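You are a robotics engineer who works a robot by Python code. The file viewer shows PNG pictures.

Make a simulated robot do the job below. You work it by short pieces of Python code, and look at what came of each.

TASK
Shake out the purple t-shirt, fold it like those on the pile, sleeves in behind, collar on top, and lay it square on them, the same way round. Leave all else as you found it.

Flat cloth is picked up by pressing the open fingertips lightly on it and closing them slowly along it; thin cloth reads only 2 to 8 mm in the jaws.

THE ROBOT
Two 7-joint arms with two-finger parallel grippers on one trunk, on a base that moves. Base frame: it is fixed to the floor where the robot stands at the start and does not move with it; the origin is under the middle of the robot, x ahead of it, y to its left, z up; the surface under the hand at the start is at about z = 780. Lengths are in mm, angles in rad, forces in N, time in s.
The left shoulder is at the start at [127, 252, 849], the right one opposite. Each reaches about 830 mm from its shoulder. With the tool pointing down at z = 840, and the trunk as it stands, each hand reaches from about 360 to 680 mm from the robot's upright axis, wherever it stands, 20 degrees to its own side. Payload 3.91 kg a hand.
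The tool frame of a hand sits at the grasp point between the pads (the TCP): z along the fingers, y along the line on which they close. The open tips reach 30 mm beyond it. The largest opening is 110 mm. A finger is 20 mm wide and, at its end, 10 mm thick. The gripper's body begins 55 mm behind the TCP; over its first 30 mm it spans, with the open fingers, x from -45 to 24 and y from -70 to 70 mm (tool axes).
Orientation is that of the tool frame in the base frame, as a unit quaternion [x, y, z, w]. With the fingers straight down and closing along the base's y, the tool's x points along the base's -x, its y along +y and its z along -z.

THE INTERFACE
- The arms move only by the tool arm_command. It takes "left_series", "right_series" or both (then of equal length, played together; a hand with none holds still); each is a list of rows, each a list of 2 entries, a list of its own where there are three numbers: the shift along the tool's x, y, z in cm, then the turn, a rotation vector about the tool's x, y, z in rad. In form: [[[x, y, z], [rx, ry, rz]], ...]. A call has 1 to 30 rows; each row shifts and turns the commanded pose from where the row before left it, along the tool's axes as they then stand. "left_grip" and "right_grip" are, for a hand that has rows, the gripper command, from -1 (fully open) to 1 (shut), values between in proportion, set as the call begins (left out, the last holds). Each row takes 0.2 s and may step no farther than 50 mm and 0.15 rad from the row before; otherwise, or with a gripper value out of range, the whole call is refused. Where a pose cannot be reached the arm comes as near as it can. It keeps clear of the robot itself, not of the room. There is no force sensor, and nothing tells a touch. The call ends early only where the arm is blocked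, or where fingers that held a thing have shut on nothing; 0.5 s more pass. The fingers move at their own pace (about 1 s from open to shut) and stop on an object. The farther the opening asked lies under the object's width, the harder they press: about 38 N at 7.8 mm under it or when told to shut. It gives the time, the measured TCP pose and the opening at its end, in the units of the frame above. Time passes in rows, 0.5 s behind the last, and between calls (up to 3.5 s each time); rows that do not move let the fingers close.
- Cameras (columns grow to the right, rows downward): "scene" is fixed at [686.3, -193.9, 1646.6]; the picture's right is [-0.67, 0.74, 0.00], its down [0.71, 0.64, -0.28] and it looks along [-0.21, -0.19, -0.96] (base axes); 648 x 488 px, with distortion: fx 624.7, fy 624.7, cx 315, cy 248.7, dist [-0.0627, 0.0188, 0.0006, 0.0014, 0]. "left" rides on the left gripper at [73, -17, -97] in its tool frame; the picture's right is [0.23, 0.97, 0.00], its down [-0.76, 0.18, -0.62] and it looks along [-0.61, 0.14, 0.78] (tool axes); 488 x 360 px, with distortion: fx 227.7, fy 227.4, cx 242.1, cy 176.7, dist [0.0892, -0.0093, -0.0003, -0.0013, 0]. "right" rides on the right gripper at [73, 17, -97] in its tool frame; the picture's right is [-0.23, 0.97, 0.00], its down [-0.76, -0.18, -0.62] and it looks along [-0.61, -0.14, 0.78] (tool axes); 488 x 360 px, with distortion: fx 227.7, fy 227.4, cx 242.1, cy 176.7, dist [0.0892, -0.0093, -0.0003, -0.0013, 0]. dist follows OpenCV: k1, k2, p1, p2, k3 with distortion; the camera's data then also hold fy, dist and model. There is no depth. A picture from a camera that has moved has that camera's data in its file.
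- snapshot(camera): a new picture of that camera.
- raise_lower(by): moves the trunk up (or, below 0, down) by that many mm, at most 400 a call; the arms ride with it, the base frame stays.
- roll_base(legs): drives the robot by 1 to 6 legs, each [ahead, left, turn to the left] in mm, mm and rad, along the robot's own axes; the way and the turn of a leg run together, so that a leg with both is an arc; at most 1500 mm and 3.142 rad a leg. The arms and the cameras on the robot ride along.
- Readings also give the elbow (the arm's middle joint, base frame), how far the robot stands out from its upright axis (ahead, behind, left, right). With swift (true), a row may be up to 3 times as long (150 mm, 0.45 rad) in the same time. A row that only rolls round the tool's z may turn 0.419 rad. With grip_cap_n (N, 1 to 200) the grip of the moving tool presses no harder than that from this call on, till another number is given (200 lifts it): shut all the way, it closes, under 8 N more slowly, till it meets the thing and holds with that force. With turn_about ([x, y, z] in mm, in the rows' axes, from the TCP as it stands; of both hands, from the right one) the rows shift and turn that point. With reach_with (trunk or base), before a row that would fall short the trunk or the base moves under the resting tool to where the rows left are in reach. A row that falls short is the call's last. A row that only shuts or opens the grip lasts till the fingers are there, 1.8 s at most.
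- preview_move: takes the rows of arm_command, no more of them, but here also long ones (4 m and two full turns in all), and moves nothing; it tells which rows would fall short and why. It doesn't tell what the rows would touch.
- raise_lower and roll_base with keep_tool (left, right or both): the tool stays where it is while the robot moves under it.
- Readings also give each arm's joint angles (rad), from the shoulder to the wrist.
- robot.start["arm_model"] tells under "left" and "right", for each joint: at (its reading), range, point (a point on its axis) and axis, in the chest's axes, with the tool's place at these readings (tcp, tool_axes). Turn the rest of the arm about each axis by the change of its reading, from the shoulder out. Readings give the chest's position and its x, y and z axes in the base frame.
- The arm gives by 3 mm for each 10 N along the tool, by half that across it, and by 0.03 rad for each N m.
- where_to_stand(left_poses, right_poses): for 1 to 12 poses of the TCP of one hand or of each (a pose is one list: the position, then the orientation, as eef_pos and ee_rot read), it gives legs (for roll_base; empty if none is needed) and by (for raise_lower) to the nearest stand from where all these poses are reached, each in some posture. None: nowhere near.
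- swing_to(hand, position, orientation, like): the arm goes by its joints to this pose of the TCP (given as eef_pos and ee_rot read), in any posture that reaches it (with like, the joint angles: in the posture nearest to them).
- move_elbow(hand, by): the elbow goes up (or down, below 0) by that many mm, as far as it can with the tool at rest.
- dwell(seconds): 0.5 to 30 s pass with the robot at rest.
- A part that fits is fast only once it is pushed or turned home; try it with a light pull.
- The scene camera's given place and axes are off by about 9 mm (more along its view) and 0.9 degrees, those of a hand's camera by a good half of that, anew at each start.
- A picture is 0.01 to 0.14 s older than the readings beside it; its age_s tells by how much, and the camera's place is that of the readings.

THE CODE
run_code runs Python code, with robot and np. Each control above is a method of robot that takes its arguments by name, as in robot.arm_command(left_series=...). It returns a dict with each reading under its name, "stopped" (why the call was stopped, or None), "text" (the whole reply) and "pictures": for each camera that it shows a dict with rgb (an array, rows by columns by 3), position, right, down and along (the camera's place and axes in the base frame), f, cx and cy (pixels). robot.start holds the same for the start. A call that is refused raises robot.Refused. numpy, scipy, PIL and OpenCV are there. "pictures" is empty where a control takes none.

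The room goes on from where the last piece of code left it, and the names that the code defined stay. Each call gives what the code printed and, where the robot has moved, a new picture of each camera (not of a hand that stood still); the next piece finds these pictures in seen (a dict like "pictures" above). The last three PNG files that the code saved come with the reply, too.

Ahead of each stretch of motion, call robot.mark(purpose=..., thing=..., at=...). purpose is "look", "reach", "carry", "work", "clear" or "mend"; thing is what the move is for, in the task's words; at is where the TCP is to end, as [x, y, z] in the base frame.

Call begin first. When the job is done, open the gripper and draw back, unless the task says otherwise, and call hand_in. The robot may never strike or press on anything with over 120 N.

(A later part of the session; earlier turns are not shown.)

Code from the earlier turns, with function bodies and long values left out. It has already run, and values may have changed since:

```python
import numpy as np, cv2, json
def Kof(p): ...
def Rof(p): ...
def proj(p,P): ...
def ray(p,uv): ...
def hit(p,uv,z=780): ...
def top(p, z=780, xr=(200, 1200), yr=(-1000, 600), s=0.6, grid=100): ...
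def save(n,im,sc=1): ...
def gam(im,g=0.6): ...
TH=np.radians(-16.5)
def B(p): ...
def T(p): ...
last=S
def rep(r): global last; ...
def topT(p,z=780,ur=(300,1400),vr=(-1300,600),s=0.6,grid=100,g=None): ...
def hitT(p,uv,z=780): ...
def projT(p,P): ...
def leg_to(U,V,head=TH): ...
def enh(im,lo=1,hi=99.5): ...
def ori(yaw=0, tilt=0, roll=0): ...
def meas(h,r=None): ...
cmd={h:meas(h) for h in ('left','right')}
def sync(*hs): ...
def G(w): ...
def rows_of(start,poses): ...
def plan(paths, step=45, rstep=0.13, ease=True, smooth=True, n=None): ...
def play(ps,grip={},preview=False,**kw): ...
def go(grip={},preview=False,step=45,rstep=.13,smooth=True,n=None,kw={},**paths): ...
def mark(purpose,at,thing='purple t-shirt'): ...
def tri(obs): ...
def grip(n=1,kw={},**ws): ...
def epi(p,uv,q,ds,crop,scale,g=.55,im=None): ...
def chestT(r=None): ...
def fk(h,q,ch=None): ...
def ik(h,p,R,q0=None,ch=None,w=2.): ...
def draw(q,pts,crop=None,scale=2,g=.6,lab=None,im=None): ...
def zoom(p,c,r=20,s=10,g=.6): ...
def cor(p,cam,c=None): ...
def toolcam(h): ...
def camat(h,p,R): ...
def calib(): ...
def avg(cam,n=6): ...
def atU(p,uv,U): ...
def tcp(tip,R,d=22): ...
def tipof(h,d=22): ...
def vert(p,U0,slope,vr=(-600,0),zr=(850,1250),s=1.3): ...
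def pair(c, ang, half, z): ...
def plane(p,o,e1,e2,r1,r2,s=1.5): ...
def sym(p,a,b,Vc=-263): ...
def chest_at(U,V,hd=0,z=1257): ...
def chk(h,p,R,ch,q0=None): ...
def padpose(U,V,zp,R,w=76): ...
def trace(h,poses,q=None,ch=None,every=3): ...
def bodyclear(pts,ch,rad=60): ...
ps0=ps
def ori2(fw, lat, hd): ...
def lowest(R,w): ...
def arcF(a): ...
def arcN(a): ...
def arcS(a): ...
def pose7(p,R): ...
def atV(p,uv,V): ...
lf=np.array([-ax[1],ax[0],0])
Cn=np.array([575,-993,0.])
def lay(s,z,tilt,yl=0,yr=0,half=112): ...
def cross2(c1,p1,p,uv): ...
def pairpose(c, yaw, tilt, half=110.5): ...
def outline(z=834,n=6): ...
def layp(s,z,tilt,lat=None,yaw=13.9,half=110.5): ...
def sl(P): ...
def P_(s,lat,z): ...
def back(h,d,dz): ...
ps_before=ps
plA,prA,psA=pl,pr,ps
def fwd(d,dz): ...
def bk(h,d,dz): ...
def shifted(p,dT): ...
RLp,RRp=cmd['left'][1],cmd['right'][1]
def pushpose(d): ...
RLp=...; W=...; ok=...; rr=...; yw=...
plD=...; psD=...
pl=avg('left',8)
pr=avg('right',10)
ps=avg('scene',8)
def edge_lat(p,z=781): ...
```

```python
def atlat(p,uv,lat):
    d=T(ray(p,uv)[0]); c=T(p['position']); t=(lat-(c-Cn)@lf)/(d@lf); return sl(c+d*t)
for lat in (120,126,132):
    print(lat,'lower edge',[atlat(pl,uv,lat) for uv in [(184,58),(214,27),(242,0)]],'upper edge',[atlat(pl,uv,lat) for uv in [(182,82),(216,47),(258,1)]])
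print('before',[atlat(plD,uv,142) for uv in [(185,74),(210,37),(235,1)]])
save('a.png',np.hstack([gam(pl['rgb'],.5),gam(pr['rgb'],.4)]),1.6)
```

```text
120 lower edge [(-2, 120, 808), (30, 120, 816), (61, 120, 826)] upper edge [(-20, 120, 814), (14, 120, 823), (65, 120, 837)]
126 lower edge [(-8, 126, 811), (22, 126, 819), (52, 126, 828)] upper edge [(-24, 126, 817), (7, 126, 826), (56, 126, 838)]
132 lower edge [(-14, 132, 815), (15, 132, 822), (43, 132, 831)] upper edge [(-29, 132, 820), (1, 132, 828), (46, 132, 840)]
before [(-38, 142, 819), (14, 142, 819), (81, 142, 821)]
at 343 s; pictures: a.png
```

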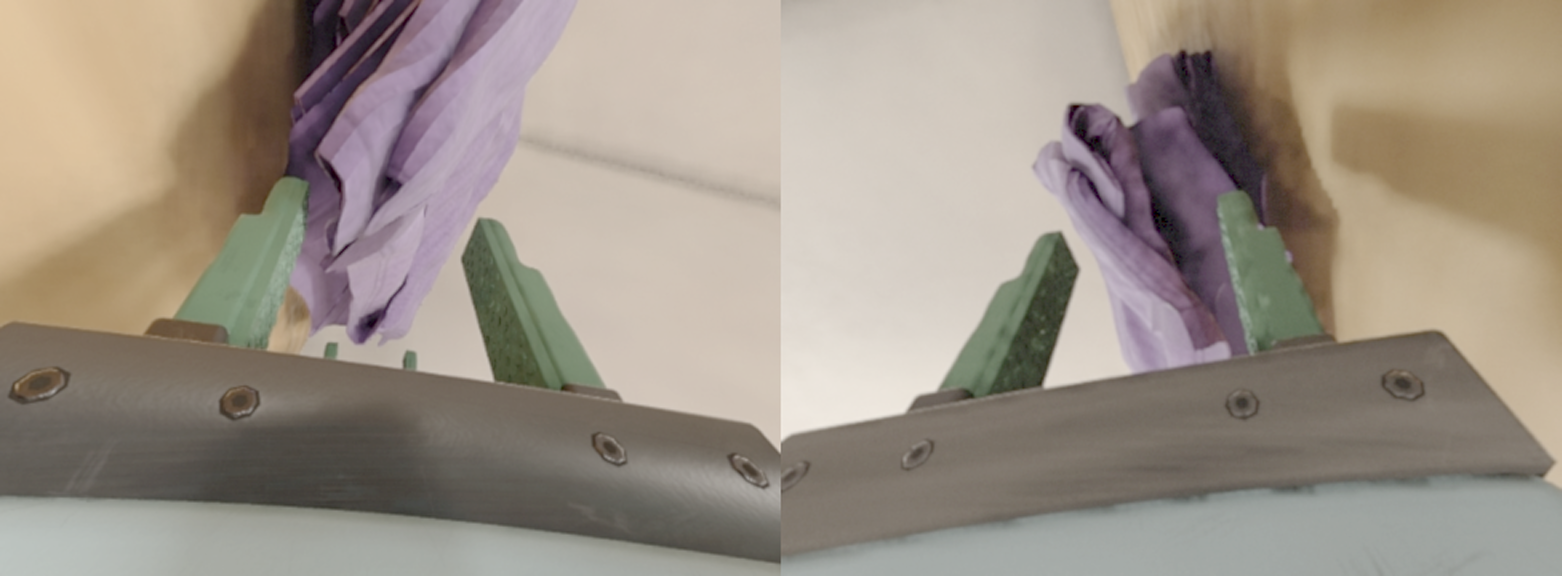

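```python
mark('mend',cmd['right'][0]+[-22,0,34],'top shirt of the pile')
wl=[(cmd['left'][0]+[-1,0,20],RLp),(cmd['left'][0]+[-3,0,26],RLp),(cmd['left'][0]+[-24,8,36],RLp)]
wr=[(cmd['right'][0]+[-1,0,19],RRp),(cmd['right'][0]+[-3,0,25],RRp),(cmd['right'][0]+[-22,2,34],RRp)]
rr=go(left=wl,right=wr,preview=True)
if 'every row' in rr['text']:
    plE,prE=pl,pr
    go(left=wl,right=wr,step=6)
    pl=avg('left',6); pr=avg('right',8); ps=avg('scene',5)
    print('tips',sl(tipof('left',30)),sl(tipof('right',30)),edge_lat(ps))
    save('a.png',gam(pl['rgb'][0:240,100:340],.45),4)
    save('b.png',gam(pr['rgb'][0:240,160:400],.38),4)
    save('c.png',gam(ps['rgb'][0:70,0:110],.5),7)
```

```text
every row is in reach
t 345.4 stopped: None
left T [ 459.1 -881.5  900.6] w 60.1 q [1.101, -0.183, -1.573, 1.412, -0.597, -1.571, -0.019] elbowT [ 343. -529.  960.]
right T [  506.4 -1103.5   891. ] w 59.5 q [0.468, 0.88, -0.394, 1.731, 0.473, -0.155, -1.18] elbowT [   17. -1130.   979.]
base [-131.2, -606.0, -0.542] T [  46. -618.    0.] out [610.0, 280.0, 320.0, 580.0] chest [-108.1, -621.3, 1202.6] [0.8042, -0.4844, -0.3443] travel [-453.0, 61.0]
left meas-cmd [ 0.1  0.2 -0.6] ang 0.006
right meas-cmd [ 0.3 -0.9 -0.2] ang 0.004
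tips (-58, 123, 895) (-67, -94, 884) [(302, 107), (280, 114), (251, 119), (223, 126)]
at 345 s; pictures: scene, right, left, a.png, b.png, c.png
```

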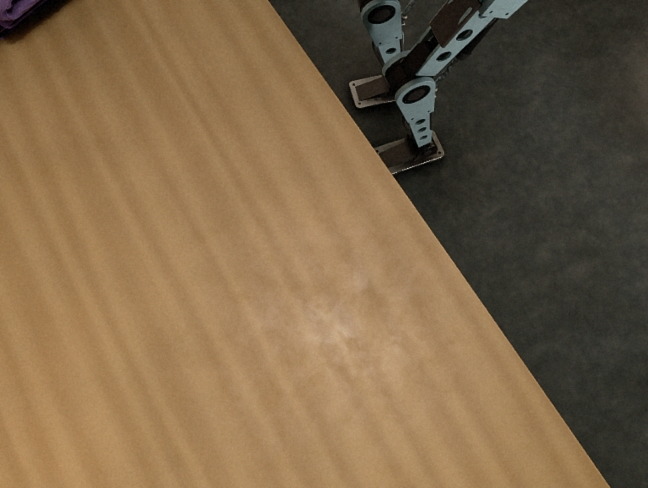

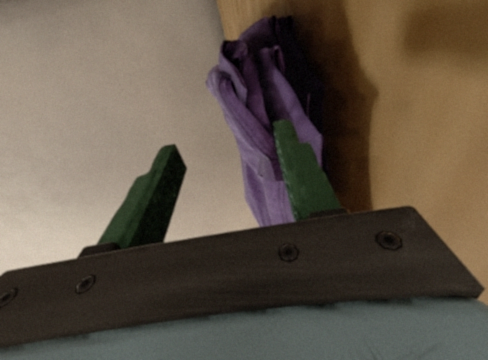

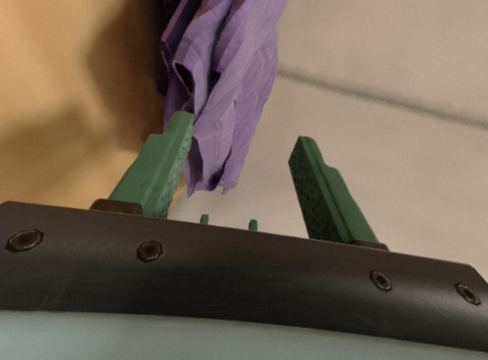

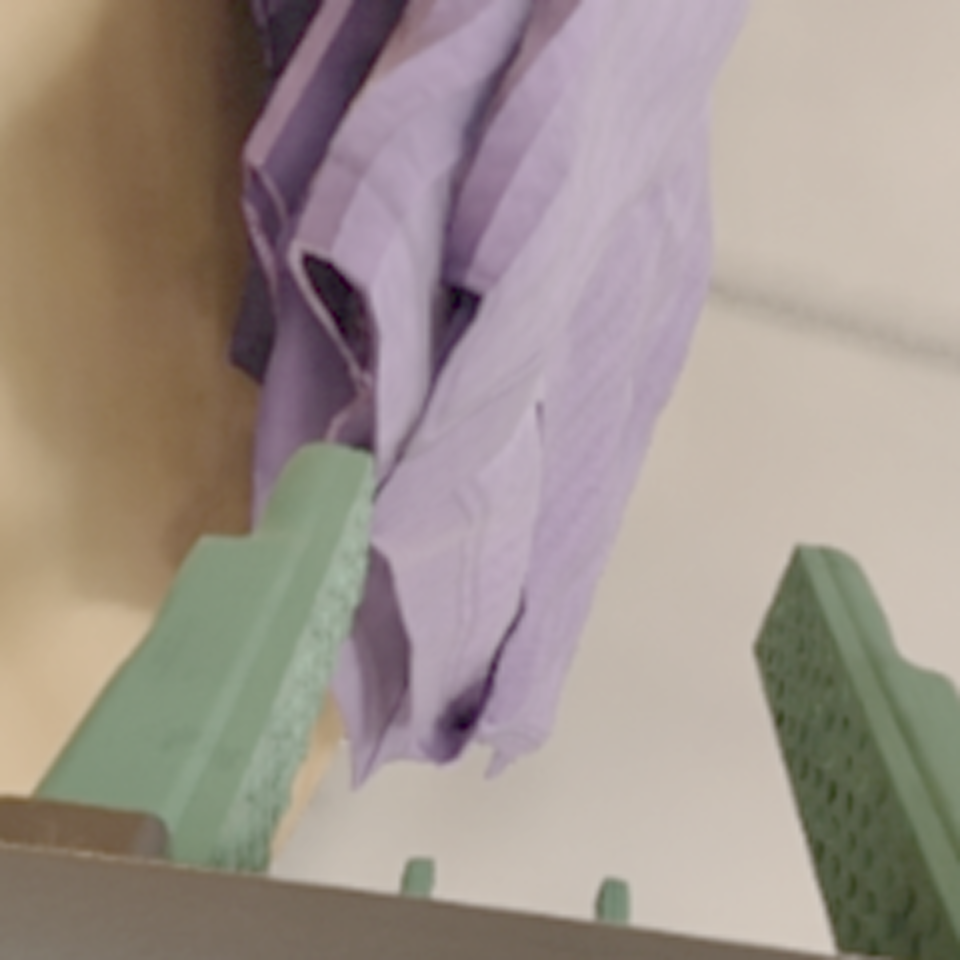

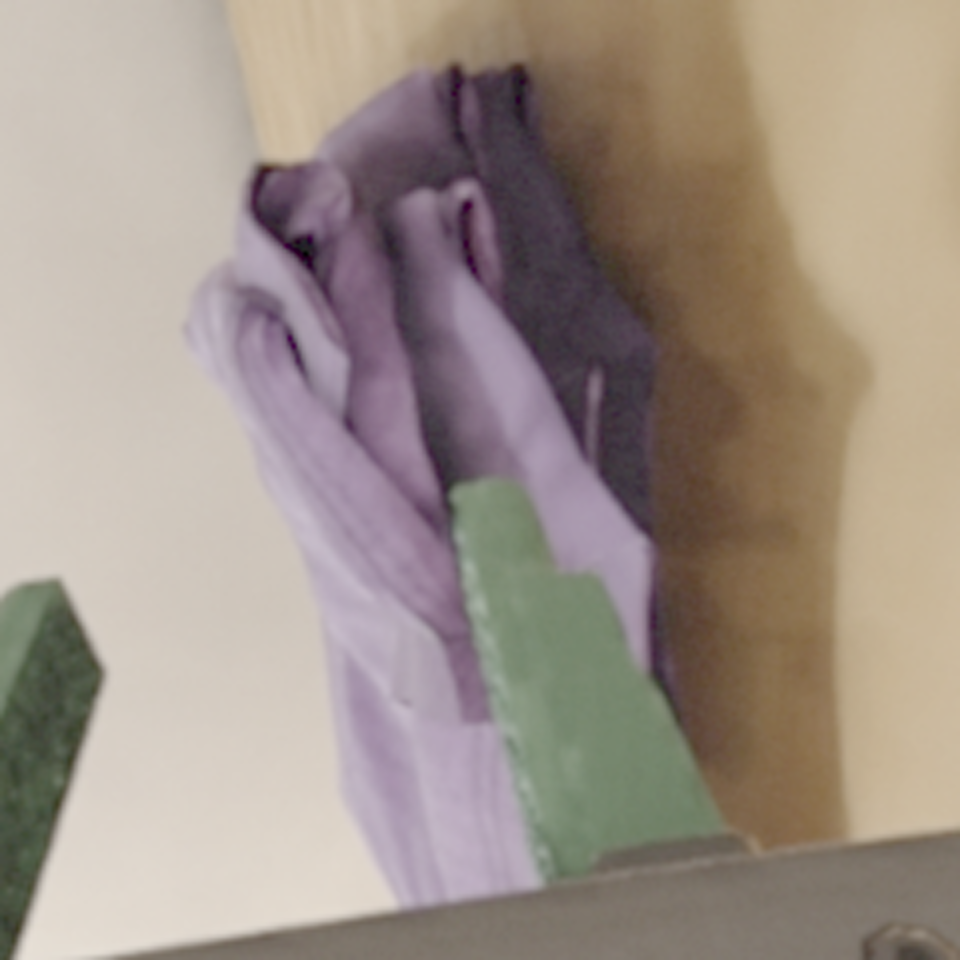

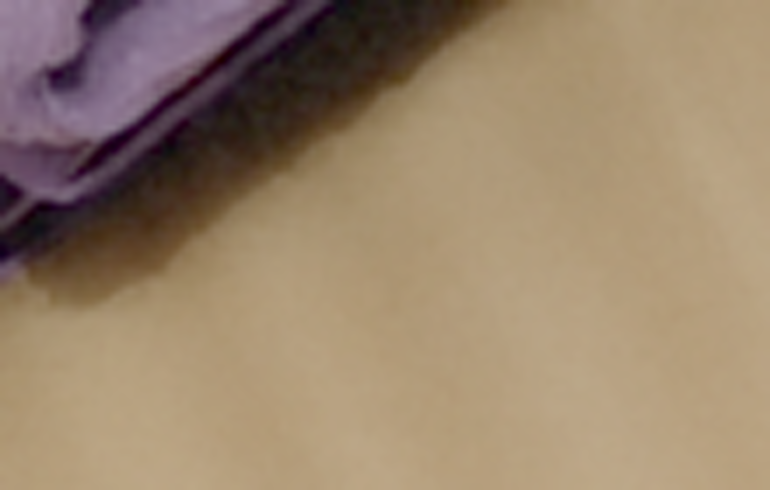

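```python
print('cams',sl(T(pl['position'])),sl(T(pr['position'])))
print('L top hem corner',[sl(hitT(pl,(161,41),z)) for z in (816,819,822)])
print('R top hem corner',[sl(hitT(pr,(278,45),z)) for z in (809,812,815)])
print('R bottom',tri([(prE,(267,33)),(pr,(289,17))])[0].round(),sl(tri([(prE,(267,33)),(pr,(289,17))])[0]))
print('R second',sl(tri([(prE,(251,33)),(pr,(273,17))])[0]))
print('scene top far-left corner',[sl(hitT(ps,(8,29),z)) for z in (816,820,826)],'mine',[sl(hitT(ps,(9,21),z)) for z in (836,842)])
print('orig bottom far-left corner',sl(hitT(ps_before,(6,48),781)),'bottom edge now',sl(hitT(ps,(1,40),781)))
for st in [(260,-650,-40,1084),(270,-670,-35,1100),(240,-680,-35,1060),(280,-640,-45,1110)]:
    ch=chest_at(*st); print('stance',st)
    RF=ori(15.3-90,28,90)
    for R_ in (ori(15.3-90,28,90),ori(15.3-90,28,-90)):
        q=chk('left',*tcp(P_(395,-26,790),R_,30),ch)
    for R_ in (ori(15.3,55,180),ori(15.3,55,0),ori(15.3,70,-90)):
        q=chk('right',*tcp(P_(-55,-6,824),R_,30),ch); print('    clear',bodyclear(fk('right',q,ch)[2],ch))
```

```text
cams (-129, 245, 906) (-209, -137, 887)
L top hem corner [(-1, 120, 816), (-5, 124, 819), (-10, 128, 822)]
R top hem corner [(25, -140, 809), (16, -140, 812), (7, -140, 815)]
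R bottom [  684. -1130.   778.] (69, -161, 778)
R second (80, -166, 791)
scene top far-left corner [(289, 134, 816), (290, 138, 820), (291, 144, 826)] mine [(282, 142, 836), (283, 148, 842)]
orig bottom far-left corner (310, 129, 781) bottom edge now (306, 110, 781)
stance (260, -650, -40, 1084)
left [ 959. -900.  816.] [ 1.46  0.49 -0.61  1.27  0.92 -1.41 -1.8 ] err 0.0 0.0 elbow [ 771. -564.  910.] wrist [ 936. -814.  984.]
left [ 959. -900.  816.] [ 1.34  0.04  0.13  1.27  0.26 -1.69  0.92] err 0.0 0.0 elbow [ 694. -664.  863.] wrist [ 936. -814.  984.]
right [  500. -1020.   841.] [ 1.12  1.08 -0.97  2.43  0.78 -0.75 -2.8 ] err 0.0 0.0 elbow [   67. -1184.   932.] wrist [  350. -1061.   950.]
    clear 152
right [  500. -1020.   841.] [ 0.67  0.73 -0.4   2.43  0.89 -1.11 -0.06] err 0.0 0.0 elbow [   71. -1097.   822.] wrist [  350. -1061.   950.]
    clear 152
right [  496. -1021.   834.] [ 0.73  1.05 -0.72  2.38  0.73 -0.42 -1.41] err 0.0 0.0 elbow [   25. -1146.   899.] wrist [  324. -1068.   899.]
    clear 175
stance (270, -670, -35, 1100)
left [ 959. -900.  816.] [ 1.45  0.4  -0.65  1.21  0.91 -1.37 -1.84] err 0.0 0.0 elbow [ 761. -567.  922.] wrist [ 936. -814.  984.]
left [ 959. -900.  816.] [ 1.32 -0.01  0.05  1.21  0.28 -1.64  0.92] err 0.0 0.0 elbow [ 691. -658.  880.] wrist [ 936. -814.  984.]
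right [  500. -1020.   841.] [ 1.    1.2  -1.01  2.49  0.57 -0.66 -2.63] err 6.0 0.01 elbow [   83. -1213.   968.] wrist [  354. -1066.   947.]
    clear 148
right [  500. -1020.   841.] [ 0.46  0.82 -0.33  2.49  0.81 -0.98 -0.01] err 6.1 0.01 elbow [   64. -1122.   854.] wrist [  354. -1066.   947.]
    clear 148
right [  496. -1021.   834.] [ 0.42  1.09 -0.55  2.45  0.48 -0.37 -1.26] err 0.0 0.0 elbow [   31. -1161.   920.] wrist [  324. -1068.   899.]
    clear 162
stance (240, -680, -35, 1060)
left [ 959. -900.  816.] [ 1.56  0.41 -0.58  1.2   0.92 -1.47 -1.89] err 0.0 0.0 elbow [ 750. -584.  897.] wrist [ 936. -814.  984.]
left [ 959. -900.  816.] [ 1.46  0.03  0.08  1.2   0.29 -1.71  0.89] err 0.0 0.0 elbow [ 690. -674.  860.] wrist [ 936. -814.  984.]
right [  500. -1020.   841.] [ 1.28  1.11 -1.07  2.49  0.69 -0.78 -2.61] err 18.2 0.03 elbow [  105. -1242.   926.] wrist [  365. -1075.   943.]
    clear 133
right [  500. -1020.   841.] [ 0.76  0.79 -0.46  2.49  0.83 -1.11  0.13] err 18.2 0.03 elbow [   99. -1164.   814.] wrist [  365. -1075.   943.]
    clear 133
right [  496. -1021.   834.] [ 0.72  1.07 -0.68  2.49  0.46 -0.5  -1.14] err 8.0 0.01 elbow [   46. -1196.   877.] wrist [  329. -1074.   893.]
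    clear 145
stance (280, -640, -45, 1110)
left [ 959. -900.  816.] [ 1.33  0.62 -0.63  1.38  0.95 -1.34 -1.71] err 0.0 0.0 elbow [ 795. -545.  927.] wrist [ 936. -814.  984.]
left [ 959. -900.  816.] [ 1.2   0.05  0.21  1.38  0.23 -1.69  0.91] err 0.0 0.0 elbow [ 694. -665.  864.] wrist [ 936. -814.  984.]
right [  500. -1020.   841.] [ 1.15  1.02 -1.09  2.32  0.85 -0.67 -2.95] err 0.0 0.0 elbow [   55. -1154.   952.] wrist [  350. -1061.   950.]
    clear 177
right [  500. -1020.   841.] [ 0.67  0.7  -0.48  2.32  0.95 -1.04 -0.19] err 0.0 0.0 elbow [   59. -1065.   846.] wrist [  350. -1061.   950.]
    clear 175
right [  496. -1021.   834.] [ 0.86  1.03 -0.92  2.26  0.9  -0.33 -1.61] err 0.0 0.0 elbow [   22. -1123.   926.] wrist [  324. -1068.   899.]
    clear 199
at 345 s; pictures: none, as the robot has not moved
```

```python
RFar=ori(15.3,-2,180); RStop=ori(15.3,25,180)
out=[]
for cz in (1060,1110):
  for bU in (250,280,310):
    for bV in (-620,-660,-700):
      for hd in (-30,-40,-50):
        corner=bU+np.interp(cz,[1060,1164],[28,-11])*np.cos(np.radians(hd))-150*np.sin(np.radians(hd))
        if corner>392: continue
        ch=chest_at(bU,bV,hd,cz)
        ql,e1,a1=ik('left',*tcp(P_(400,-32,790),RFar,30),[1.8,.3,-1.0,.9,1.1,-1.6,-1.9],ch,w=1.)
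        qr,e2,a2=ik('right',*tcp(P_(-80,-8,826),RStop,30),[1.3,.9,-.9,2.2,.9,-1.3,-2.3],ch,w=1.)
        if e1+300*a1<2 and e2+300*a2<2:
            print(cz,bU,bV,hd,'corner',round(corner),'L',np.round(ql,1),'R',np.round(qr,1),'elbow',np.round(fk('right',qr,ch)[2][3]))
```

```text
1060 250 -620 -50 corner 383 L [ 1.9  0.5 -1.   0.8  1.1 -1.7 -1.8] R [ 1.6  0.6 -1.   2.2  1.2 -1.5 -2.9] elbow [  143. -1155.   915.]
1060 250 -660 -40 corner 368 L [ 2.   0.3 -1.   0.5  1.1 -1.7 -2. ] R [ 1.5  0.8 -1.   2.4  1.2 -1.6 -2.7] elbow [  177. -1218.   919.]
1060 250 -660 -50 corner 383 L [ 1.8  0.6 -0.9  1.   1.1 -1.8 -1.8] R [ 1.6  0.6 -1.1  2.2  1.2 -1.6 -2.8] elbow [  163. -1191.   911.]
1060 250 -700 -40 corner 368 L [ 1.9  0.4 -1.   0.8  1.1 -1.7 -1.9] R [ 1.6  0.7 -1.   2.5  1.1 -1.6 -2.6] elbow [  209. -1250.   910.]
1060 250 -700 -50 corner 383 L [ 1.7  0.8 -0.9  1.2  1.2 -1.8 -1.7] R [ 1.6  0.5 -1.1  2.3  1.1 -1.6 -2.7] elbow [  188. -1224.   906.]
1110 250 -620 -50 corner 371 L [ 1.8  0.4 -1.   0.5  1.1 -1.6 -2. ] R [ 1.5  0.7 -1.2  2.1  1.2 -1.4 -3. ] elbow [  124. -1146.   968.]
1110 250 -660 -50 corner 371 L [ 1.7  0.6 -1.   0.8  1.1 -1.6 -1.9] R [ 1.5  0.6 -1.2  2.2  1.1 -1.5 -2.9] elbow [  141. -1173.   944.]
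1110 250 -700 -40 corner 354 L [ 1.8  0.3 -1.   0.6  1.1 -1.6 -2. ] R [ 1.4  0.7 -1.1  2.4  1.  -1.5 -2.7] elbow [  180. -1234.   944.]
1110 250 -700 -50 corner 371 L [ 1.6  0.7 -0.9  1.   1.1 -1.7 -1.8] R [ 1.5  0.5 -1.2  2.2  1.  -1.5 -2.8] elbow [  161. -1206.   938.]
1110 280 -660 -40 corner 384 L [ 1.8  0.2 -1.   0.6  1.1 -1.6 -1.9] R [ 1.3  0.9 -1.1  2.4  1.1 -1.4 -2.8] elbow [  153. -1204.   961.]
1110 280 -700 -40 corner 384 L [ 1.7  0.4 -1.   0.9  1.1 -1.7 -1.8] R [ 1.4  0.8 -1.1  2.5  1.  -1.5 -2.6] elbow [  181. -1238.   947.]
at 345 s; pictures: none, as the robot has not moved
```

```python
RFar=ori(15.3,-2,0); RStop=ori(15.3,57,0)
wl=[tcp([500,-790,965],ori(-10,62,80),30),tcp([720,-460,1050],ori(51,18,0),30)]
wr=[tcp(P_(-85,-70,880),ori(6,72,-65),30),tcp(P_(-98,-8,845),RStop,30)]
pp=plan({'left':wl,'right':wr},step=45,rstep=.14)
ql=trace('left',pp['left'],every=5)
q=last['right_joint angles']
for i,(p,R) in enumerate(pp['right']):
    q,e,ea=ik('right',p,R,q,w=3.)
    if i%4==0 or i==len(pp['right'])-1: print(i,np.round(q,2),round(e,1),np.round(fk('right',q)[2][3]))
rr=play(pp,preview=True)
for t in (0.33,0.66,1):
    ch=chest_at(46+209*t,-618-2*t,-14.5-35.5*t,1202); q,e,ea=ik('right',*wr[-1],q,ch,w=3.); print('base',t,np.round(q,2),round(e,1),np.round(fk('right',q,ch)[2][3]))
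ch=chest_at(255,-620,-50,1085); q,e,ea=ik('right',*wr[-1],q,ch,w=3.); print('low',np.round(q,2),round(e,1),np.round(fk('right',q,ch)[2][3]))
for z in (900,786): ql=chk('left',*tcp(P_(400,-34,z),RFar,30),ch,ql)
```

```text
l 0 [ 461. -866.  915.] [ 1.1  -0.14 -1.53  1.52 -0.56 -1.62 -0.05] 0.0 0.0
l 5 [ 490. -732. 1002.] [ 1.   -0.   -1.12  2.   -0.49 -1.99 -0.12] 0.0 0.0
l 10 [ 540. -623. 1042.] [ 0.8  -0.23 -0.58  2.07 -0.87 -1.99 -0.2 ] 0.0 0.0
l 15 [ 612. -532. 1068.] [ 1.02 -0.38 -0.06  1.89 -0.98 -1.99  0.  ] 4.8 0.02
l 16 [ 628. -518. 1072.] [ 1.1  -0.38  0.05  1.81 -0.98 -1.99  0.08] 6.9 0.02
l 17 [ 646. -504. 1074.] [ 1.18 -0.38  0.15  1.73 -0.98 -1.99  0.16] 7.2 0.02
l 18 [ 664. -492. 1076.] [ 1.27 -0.38  0.26  1.63 -1.   -1.99  0.25] 5.1 0.01
l 20 [ 704. -471. 1078.] [ 1.45 -0.34  0.46  1.4  -0.99 -1.99  0.48] 0.0 0.0
l 21 [ 714. -467. 1079.] [ 1.49 -0.32  0.5   1.33 -0.98 -1.98  0.55] 0.0 0.0
0 [ 0.45  0.88 -0.38  1.75  0.5  -0.18 -1.15] 0.0 [   12. -1128.   978.]
4 [ 0.36  0.87 -0.28  1.86  0.69 -0.33 -0.92] 0.0 [   -6. -1123.   975.]
8 [ 0.32  0.8  -0.21  1.92  0.72 -0.48 -0.77] 0.0 [  -11. -1107.   959.]
12 [ 0.3   0.74 -0.16  1.96  0.77 -0.61 -0.61] 0.0 [  -11. -1093.   945.]
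16 [ 0.3   0.69 -0.12  1.96  0.82 -0.72 -0.46] 0.0 [   -8. -1081.   935.]
20 [ 0.32  0.64 -0.1   1.94  0.9  -0.8  -0.33] 0.0 [   -2. -1071.   927.]
21 [ 0.32  0.64 -0.09  1.94  0.91 -0.81 -0.31] 0.0 [   -2. -1070.   926.]
left hand would fall short: row 12, 13, 14, 15, 16, 17, 18, 19, 20, 21, 22 (row 12: the arm would meet the robot's body; short by 6.0 mm and 0.035 rad; another posture of the arm reaches the last pose; with reach_with the robot looks for a place from which the rows are in reach)
base 0.33 [ 0.39  0.59 -0.25  1.94  0.96 -0.86 -0.41] 0.0 [ 1.000e+00 -1.044e+03  9.180e+02]
base 0.66 [ 0.45  0.56 -0.36  1.95  1.03 -0.91 -0.52] 0.0 [    6. -1014.   914.]
base 1 [ 0.51  0.53 -0.46  1.94  1.13 -0.98 -0.66] 0.0 [  18. -974.  912.]
low [ 0.79  0.58 -0.35  2.3   1.11 -1.23 -0.31] 0.0 [   44. -1030.   806.]
left [ 971. -920.  930.] [ 1.93 -0.05  0.73  0.7  -0.76 -1.94  0.71] err 0.0 0.0 elbow [ 718. -773. 1037.] wrist [ 977. -918. 1120.]
left [ 971. -920.  816.] [ 1.77 -0.05  0.77  0.68 -0.72 -1.75  0.73] err 0.0 0.0 elbow [ 711. -764.  982.] wrist [ 977. -918. 1006.]
at 345 s; pictures: scene
```

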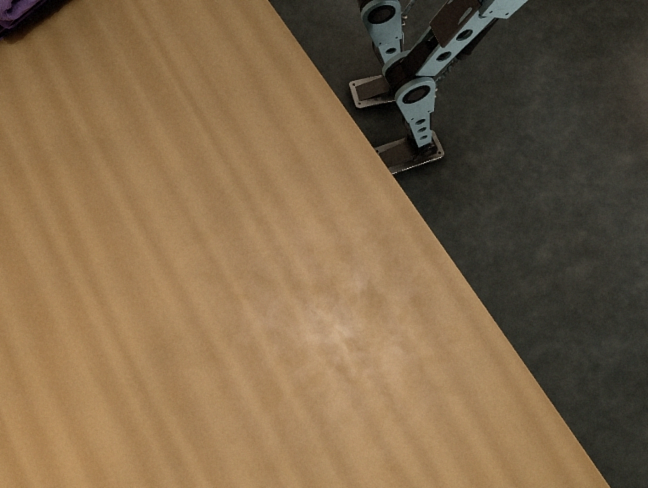

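```python
wl=[tcp([500,-815,925],ori(-32,52,68),30),tcp([590,-640,940],ori(-35,25,-5),30),tcp([715,-470,965],ori(-10,8,-61),30)]
wr=[tcp(P_(-80,-80,882),ori(5,73,-72),30),tcp(P_(-92,-45,866),ori(10,65,-38),30),tcp(P_(-98,-8,845),RStop,30)]
pp=plan({'left':wl,'right':wr},step=45,rstep=.14)
ql=trace('left',pp['left'],every=4)
rr=play(pp,preview=True)
ch=chest_at(255,-620,-50,1085)
for z in (900,786): ql=chk('left',*tcp(P_(400,-34,z),RFar,30),ch,ql)
if 'every row' in rr['text']:
    mark('mend',tcp(P_(400,-34,786),RFar,30)[0],'two lower shirts of the pile')
    play(pp,grip={'left':90,'right':80})
    pr=avg('right',6); save('a.png',gam(pr['rgb'],.4),2.5)
```

```text
l 0 [ 461. -872.  908.] [ 1.1  -0.14 -1.53  1.51 -0.54 -1.57 -0.05] 0.0 0.0
l 4 [ 483. -795.  945.] [ 1.07  0.12 -1.18  1.95 -0.01 -1.57 -0.16] 0.0 0.0
l 8 [ 520. -722.  957.] [ 0.97  0.15 -0.87  2.02  0.14 -1.76  0.06] 0.0 0.0
l 12 [ 567. -651.  965.] [ 0.94  0.13 -0.52  1.96  0.3  -1.92  0.26] 0.0 0.0
l 16 [ 614. -585.  975.] [ 1.03  0.25 -0.42  1.85  0.45 -1.99  0.69] 0.0 0.0
l 20 [ 664. -522.  985.] [ 1.18  0.4  -0.45  1.64  0.61 -1.99  1.16] 0.0 0.0
l 24 [ 711. -469.  995.] [ 1.31  0.44 -0.43  1.36  0.66 -1.99  1.45] 0.0 0.0
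every row is in reach
left [ 971. -920.  930.] [ 1.88  0.35 -0.48  0.7   0.63 -1.97  1.18] err 0.0 0.0 elbow [ 780. -699. 1028.] wrist [ 977. -918. 1120.]
left [ 971. -920.  816.] [ 1.71  0.34 -0.48  0.68  0.62 -1.77  1.16] err 0.0 0.0 elbow [ 771. -691.  974.] wrist [ 977. -918. 1006.]
t 350.9 stopped: None
left T [ 710.6 -469.   995. ] w 90.2 q [1.297, 0.403, -0.377, 1.356, 0.599, -2.012, 1.417] elbowT [ 444. -338. 1037.]
right T [  458.8 -1033.5   861.4] w 79.7 q [0.321, 0.646, -0.103, 1.934, 0.911, -0.805, -0.302] elbowT [-1.000e+00 -1.072e+03  9.280e+02]
base [-131.2, -606.0, -0.542] T [  46. -618.    0.] out [660.0, 280.0, 450.0, 520.0] chest [-108.2, -621.3, 1203.0] [0.8045, -0.4846, -0.3435] travel [-453.0, 61.0]
left meas-cmd [-0.3  0.3  0.3] ang 0.003
right meas-cmd [ 0.5 -0.3  0.1] ang 0.003
at 351 s; pictures: scene, right, left, a.png
```

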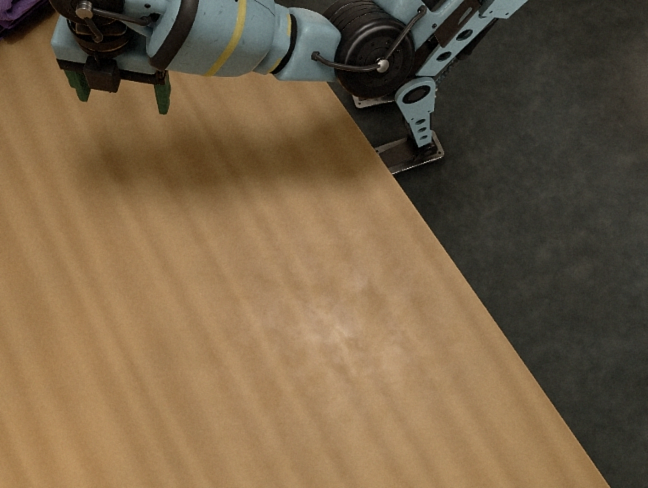

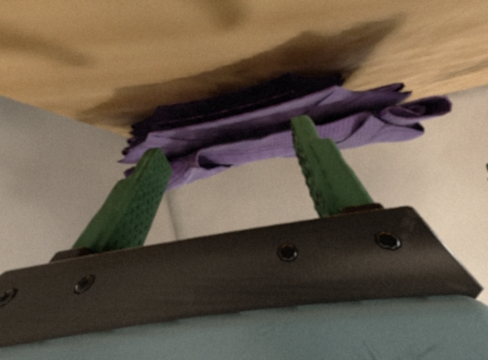

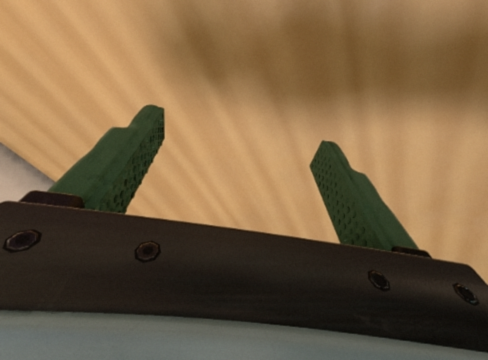

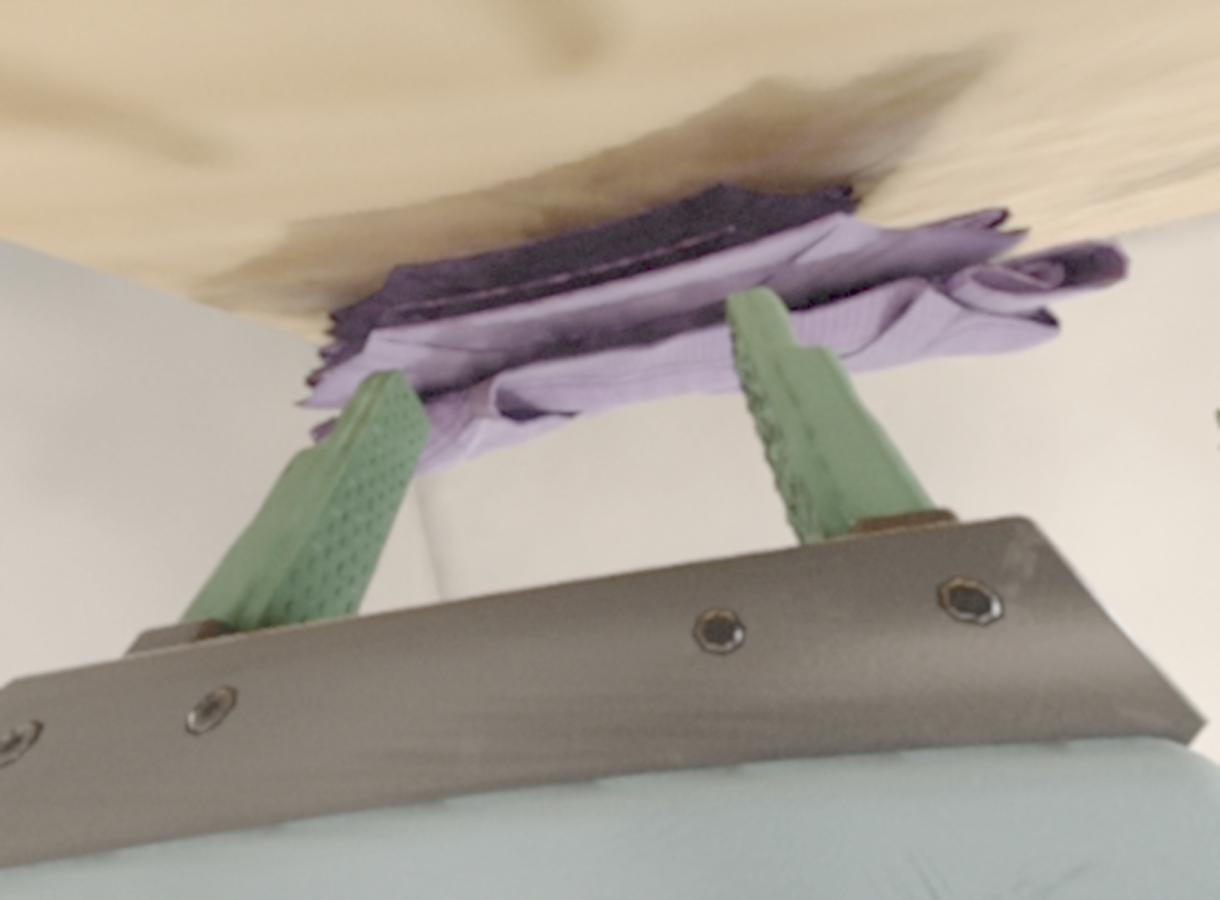

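```python
lg=leg_to(255,-622,TH+np.radians(-50)); print(lg)
r=robot.roll_base(legs=[lg],keep_tool='right'); rep(r); sync()
print('tips',sl(tipof('left',30)),sl(tipof('right',30)))
pl=avg('left',5); pr=avg('right',4)
save('a.png',np.hstack([gam(pl['rgb'],.5),gam(pr['rgb'],.4)]),1.6)
```

```text
[181.2858609106145, 110.06531374695001, -0.6186439525762291]
t 356.5 stopped: None
left T [ 879.8 -889.4  994.4] w 90.2 q [1.295, 0.403, -0.377, 1.356, 0.597, -2.011, 1.415] elbowT [ 740. -628. 1037.]
right T [  454.3 -1035.3   861.3] w 79.7 q [0.525, 0.564, -0.487, 1.969, 1.126, -0.951, -0.621] elbowT [  10. -987.  916.]
base [67.2, -667.7, -1.165] T [ 254. -621.    0.] out [660.0, 280.0, 450.0, 490.0] chest [75.0, -695.9, 1203.1] [0.3719, -0.8625, -0.3431] travel [-453.0, 61.0]
tips (323, 16, 965) (-103, -9, 845)
at 357 s; pictures: scene, right, left, a.png
```

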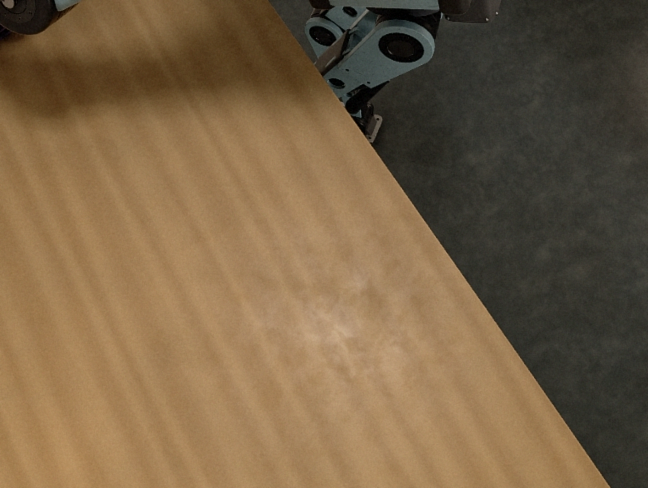

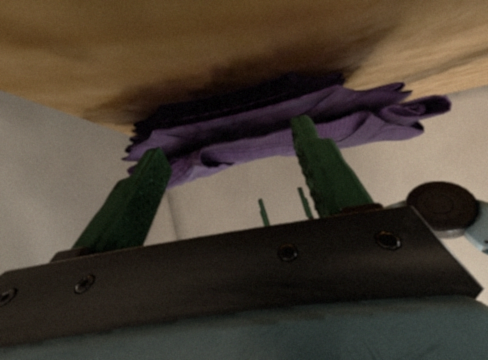

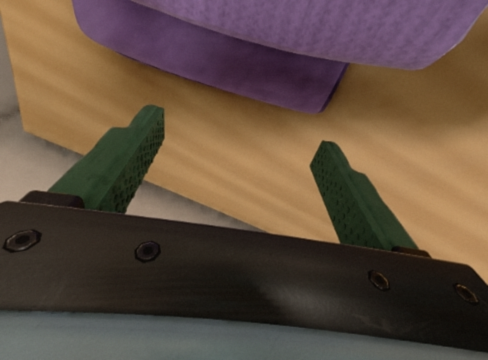

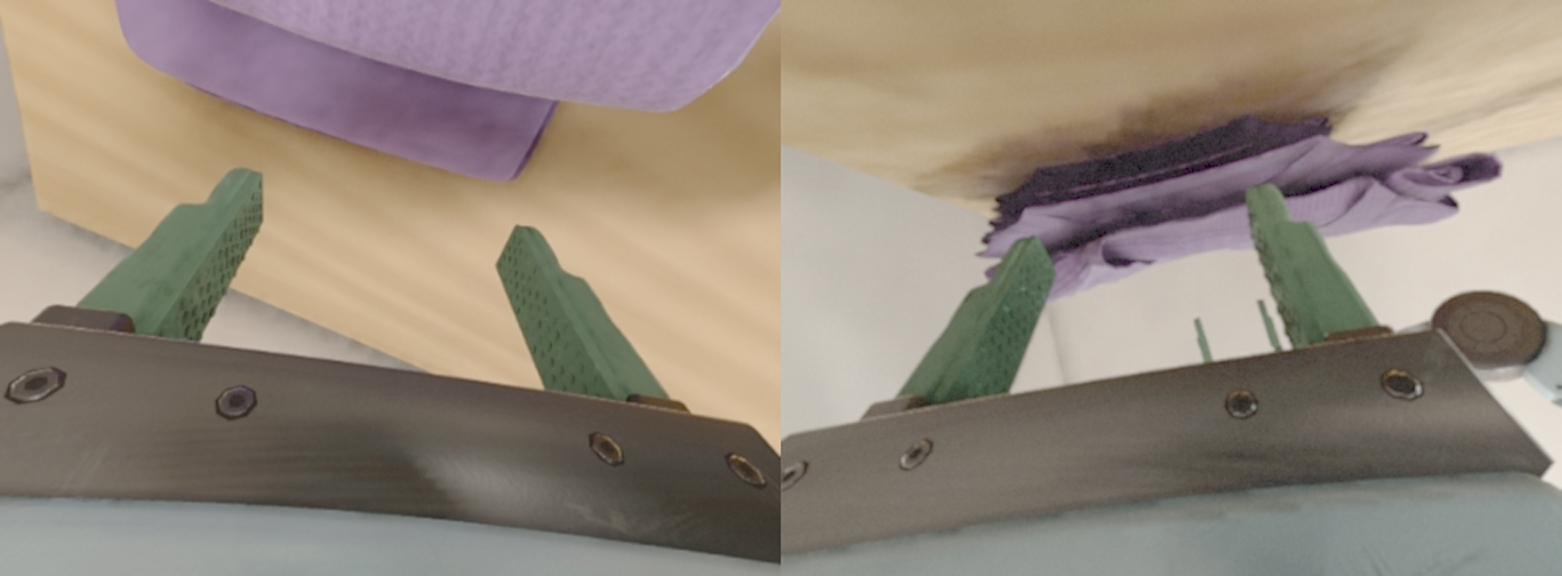

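```python
print(last['text'][:2500])
pl=avg('left',3); pr=avg('right',3); ps=avg('scene',3)
from PIL import Image
Image.fromarray(np.clip(pl['rgb'],0,255).astype(np.uint8)).resize((976,720),Image.LANCZOS).save('l.png')
Image.fromarray(np.clip(pr['rgb'],0,255).astype(np.uint8)).resize((976,720),Image.LANCZOS).save('r.png')
Image.fromarray(np.clip(ps['rgb'],0,255).astype(np.uint8)).save('s.png')
```

```text
t: 356.5
left_eef_pos: [591.0, -1102.7, 994.4]
left_ee_rot: [0.009, 0.998, -0.06, 0.034]
left_width: 90.2
left_joint angles: [1.295, 0.403, -0.377, 1.356, 0.597, -2.011, 1.415]
left_elbow: [531.0, -812.1, 1037.1]
right_eef_pos: [141.5, -1121.7, 861.3]
right_ee_rot: [0.011, 0.879, -0.005, 0.476]
right_width: 79.7
right_joint angles: [0.525, 0.564, -0.487, 1.969, 1.126, -0.951, -0.621]
right_elbow: [-271.0, -949.0, 916.0]
trunk travel left (down, up): [-453.0, 61.0]
robot x, y, heading: [67.2, -667.7, -1.165]
stands out: [660.0, 280.0, 450.0, 490.0]
chest position: [75.0, -695.9, 1203.1]
chest axes: [[0.3719, -0.8625, -0.3431], [0.9183, 0.3959, 0.0001], [0.1358, -0.3152, 0.9393]]
at 357 s; pictures: l.png, r.png, s.png
```

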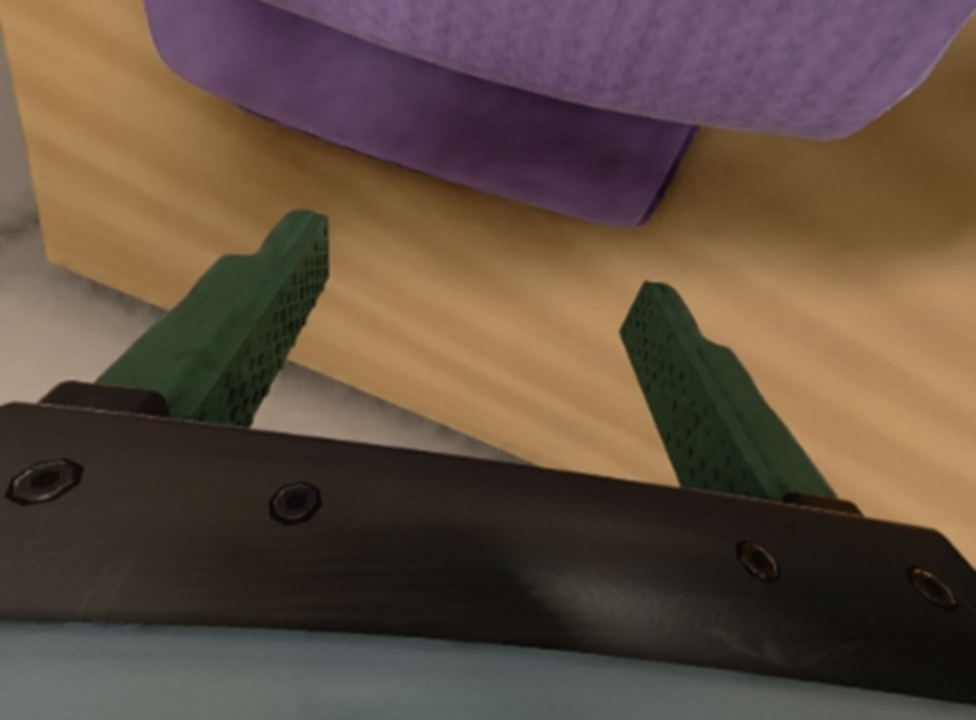

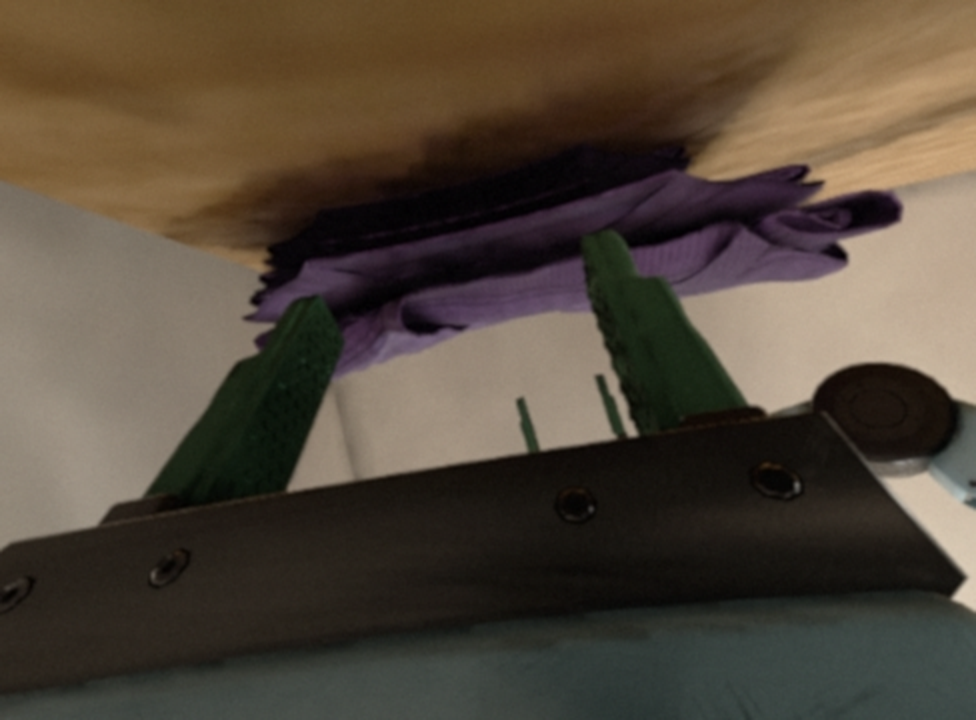

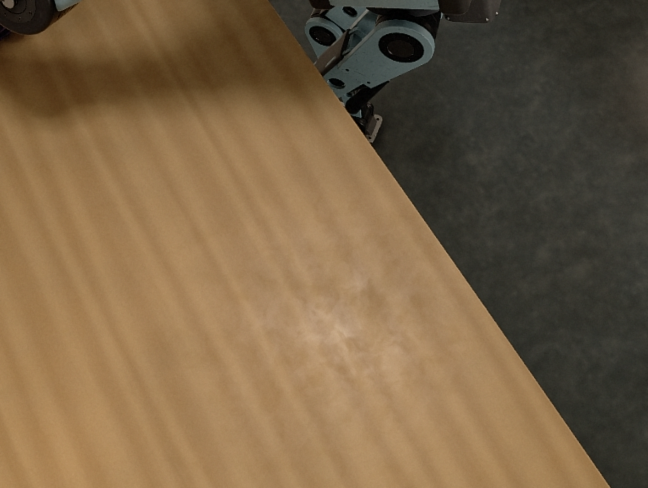

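```python
RStop=ori(15.3,57,0); RFar=ori(15.3,-2,0)
print(sl(tipof('left',30)), sl(tipof('right',30)))
print(type(cmd['left']), cmd['left'][0], meas['left'][0] if isinstance(meas,dict) else meas)
for z in (900,860,820,786):
    rr=go(left=[(tcp(P_(390,-20,max(z,920)),RFar,30),RFar),(tcp(P_(400,-34,z),RFar,30),RFar)],preview=True)
    print(z, rr['text'][:600]); print('--')
rr=go(right=[(tcp(P_(-80,-8,811),RStop,30),RStop),(tcp(P_(-55,-8,811),RStop,30),RStop)],preview=True)
print(rr['text'][:600])
# measure lower shirts' far edge in left pic
for uv in [(85,36),(115,51),(160,69),(200,82),(250,97),(300,110),(318,113),(335,86)]:
    print(uv, np.round(sl(hitT(pl,uv,810))), np.round(sl(hitT(pl,uv,790))))
```

```text
(323, 16, 965) (-103, -9, 845)
<class 'tuple'> [ 879.84618391 -889.43745292  994.4       ] <function meas at 0x7f7aeba44360>
Traceback (most recent call last):
  File "code171", line 5, in <module>
    rr=go(left=[(tcp(P_(390,-20,max(z,920)),RFar,30),RFar),(tcp(P_(400,-34,z),RFar,30),RFar)],preview=True)
  File "code9", line 63, in go
    return play(plan(paths,step,rstep,smooth=smooth,n=n),grip,preview,**kw)
                ~~~~^^^^^^^^^^^^^^^^^^^^^^^^^^^^^^^^^^^^
  File "code9", line 26, in plan
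    for p,R in paths[h]: w.append((np.asarray(p,float) if p is not None else w[-1][0],R if R is not None else w[-1][1]))
                                   ~~~~~~~~~~^^^^^^^^^
ValueError: setting an array element with a sequence. The requested array has an inhomogeneous shape after 1 dimensions. The detected shape was (2,) + inhomogeneous part.
at 357 s; pictures: none, as the robot has not moved
```

```python
print(tcp(P_(390,-20,920),RFar,30))
for z in (900,860,820,786):
    rr=go(left=[tcp(P_(390,-20,max(z,920)),RFar,30),tcp(P_(400,-34,z),RFar,30)],preview=True)
    print(z, rr['text'][:600]); print('--')
rr=go(right=[tcp(P_(-80,-8,811),RStop,30),tcp(P_(-55,-8,811),RStop,30)],preview=True)
print(rr['text'][:600])
for uv in [(85,36),(115,51),(160,69),(200,82),(250,97),(300,110),(318,113),(335,86)]:
    print(uv, np.round(sl(hitT(pl,uv,810))), np.round(sl(hitT(pl,uv,790))))
```

```text
(array([ 957.46473125, -909.10438778,  949.98172481]), Rotation.from_matrix(array([[-0.96396984, -0.26387305, -0.03366257],
                            [-0.26371231,  0.96455742, -0.00920904],
                            [ 0.0348995 ,  0.        , -0.99939083]])))
left hand would fall short: row 4 (row 4: the arm is stretched; short by 21.0 mm and 0.0 rad; the last pose is in reach with the trunk moved by -50.0 mm; with reach_with the robot looks for a place from which the rows are in reach)
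900 left hand would fall short: row 4 (row 4: the arm is stretched; short by 21.0 mm and 0.0 rad; the last pose is in reach with the trunk moved by -50.0 mm; with reach_with the robot looks for a place from which the rows are in reach)
--
left hand would fall short: row 4, 5 (row 4: the arm is stretched; short by 33.0 mm and 0.0 rad; the last pose is in reach with the trunk moved by -50.0 mm; with reach_with the robot looks for a place from which the rows are in reach)
860 left hand would fall short: row 4, 5 (row 4: the arm is stretched; short by 33.0 mm and 0.0 rad; the last pose is in reach with the trunk moved by -50.0 mm; with reach_with the robot looks for a place from which the rows are in reach)
--
left hand would fall short: row 4, 5, 6 (row 4: the arm is stretched; short by 26.0 mm and 0.0 rad; the last pose is in reach with the trunk moved by -100.0 mm; with reach_with the robot looks for a place from which the rows are in reach)
820 left hand would fall short: row 4, 5, 6 (row 4: the arm is stretched; short by 26.0 mm and 0.0 rad; the last pose is in reach with the trunk moved by -100.0 mm; with reach_with the robot looks for a place from which the rows are in reach)
--
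left hand would fall short: row 4, 5, 6, 7 (row 4: the arm is stretched; short by 19.0 mm and 0.0 rad; the last pose is in reach with the trunk moved by -100.0 mm; with reach_with the robot looks for a place from which the rows are in reach)
786 left hand would fall short: row 4, 5, 6, 7 (row 4: the arm is stretched; short by 19.0 mm and 0.0 rad; the last pose is in reach with the trunk moved by -100.0 mm; with reach_with the robot looks for a place from which the rows are in reach)
--
every row is in reach
every row is in reach
(85, 36) [ 349 -176  810] [ 356 -189  790]
(115, 51) [ 355 -146  810] [ 362 -157  790]
(160, 69) [359 -96 810] [ 367 -104  790]
(200, 82) [360 -49 810] [369 -53 790]
(250, 97) [361  13 810] [370  13 790]
(300, 110) [361  77 810] [369  82 790]
(318, 113) [359  99 810] [367 105 790]
(335, 86) [325 103 810] [330 109 790]
at 357 s; pictures: scene
```

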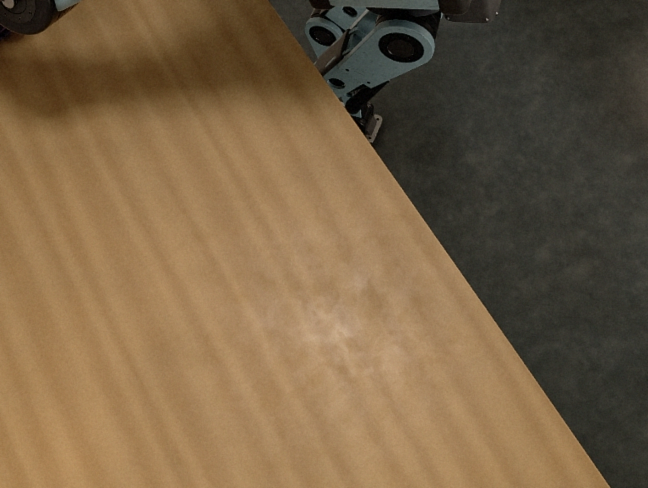

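```python
for s_,lat_,z_,tl in [(396,-38,945,-2),(396,-38,945,3),(396,-38,945,6),(396,-38,960,4),(396,-38,935,6)]:
    R_=ori(15.3,tl,0)
    rr=go(left=[tcp(P_(s_,lat_,z_),R_,30)],preview=True)
    print(s_,lat_,z_,tl, rr['text'][:300])
```

```text
left hand would fall short: row 4 (row 4: the arm is stretched; short by 11.0 mm and 0.017 rad; the last pose is in reach with the trunk moved by -50.0 mm; with reach_with the robot looks for a place from which the rows are in reach)
396 -38 945 -2 left hand would fall short: row 4 (row 4: the arm is stretched; short by 11.0 mm and 0.017 rad; the last pose is in reach with the trunk moved by -50.0 mm; with reach_with the robot looks for a place from which the rows are in reach)
every row is in reach
396 -38 945 3 every row is in reach
every row is in reach
396 -38 945 6 every row is in reach
every row is in reach
396 -38 960 4 every row is in reach
every row is in reach
396 -38 935 6 every row is in reach
at 357 s; pictures: scene
```

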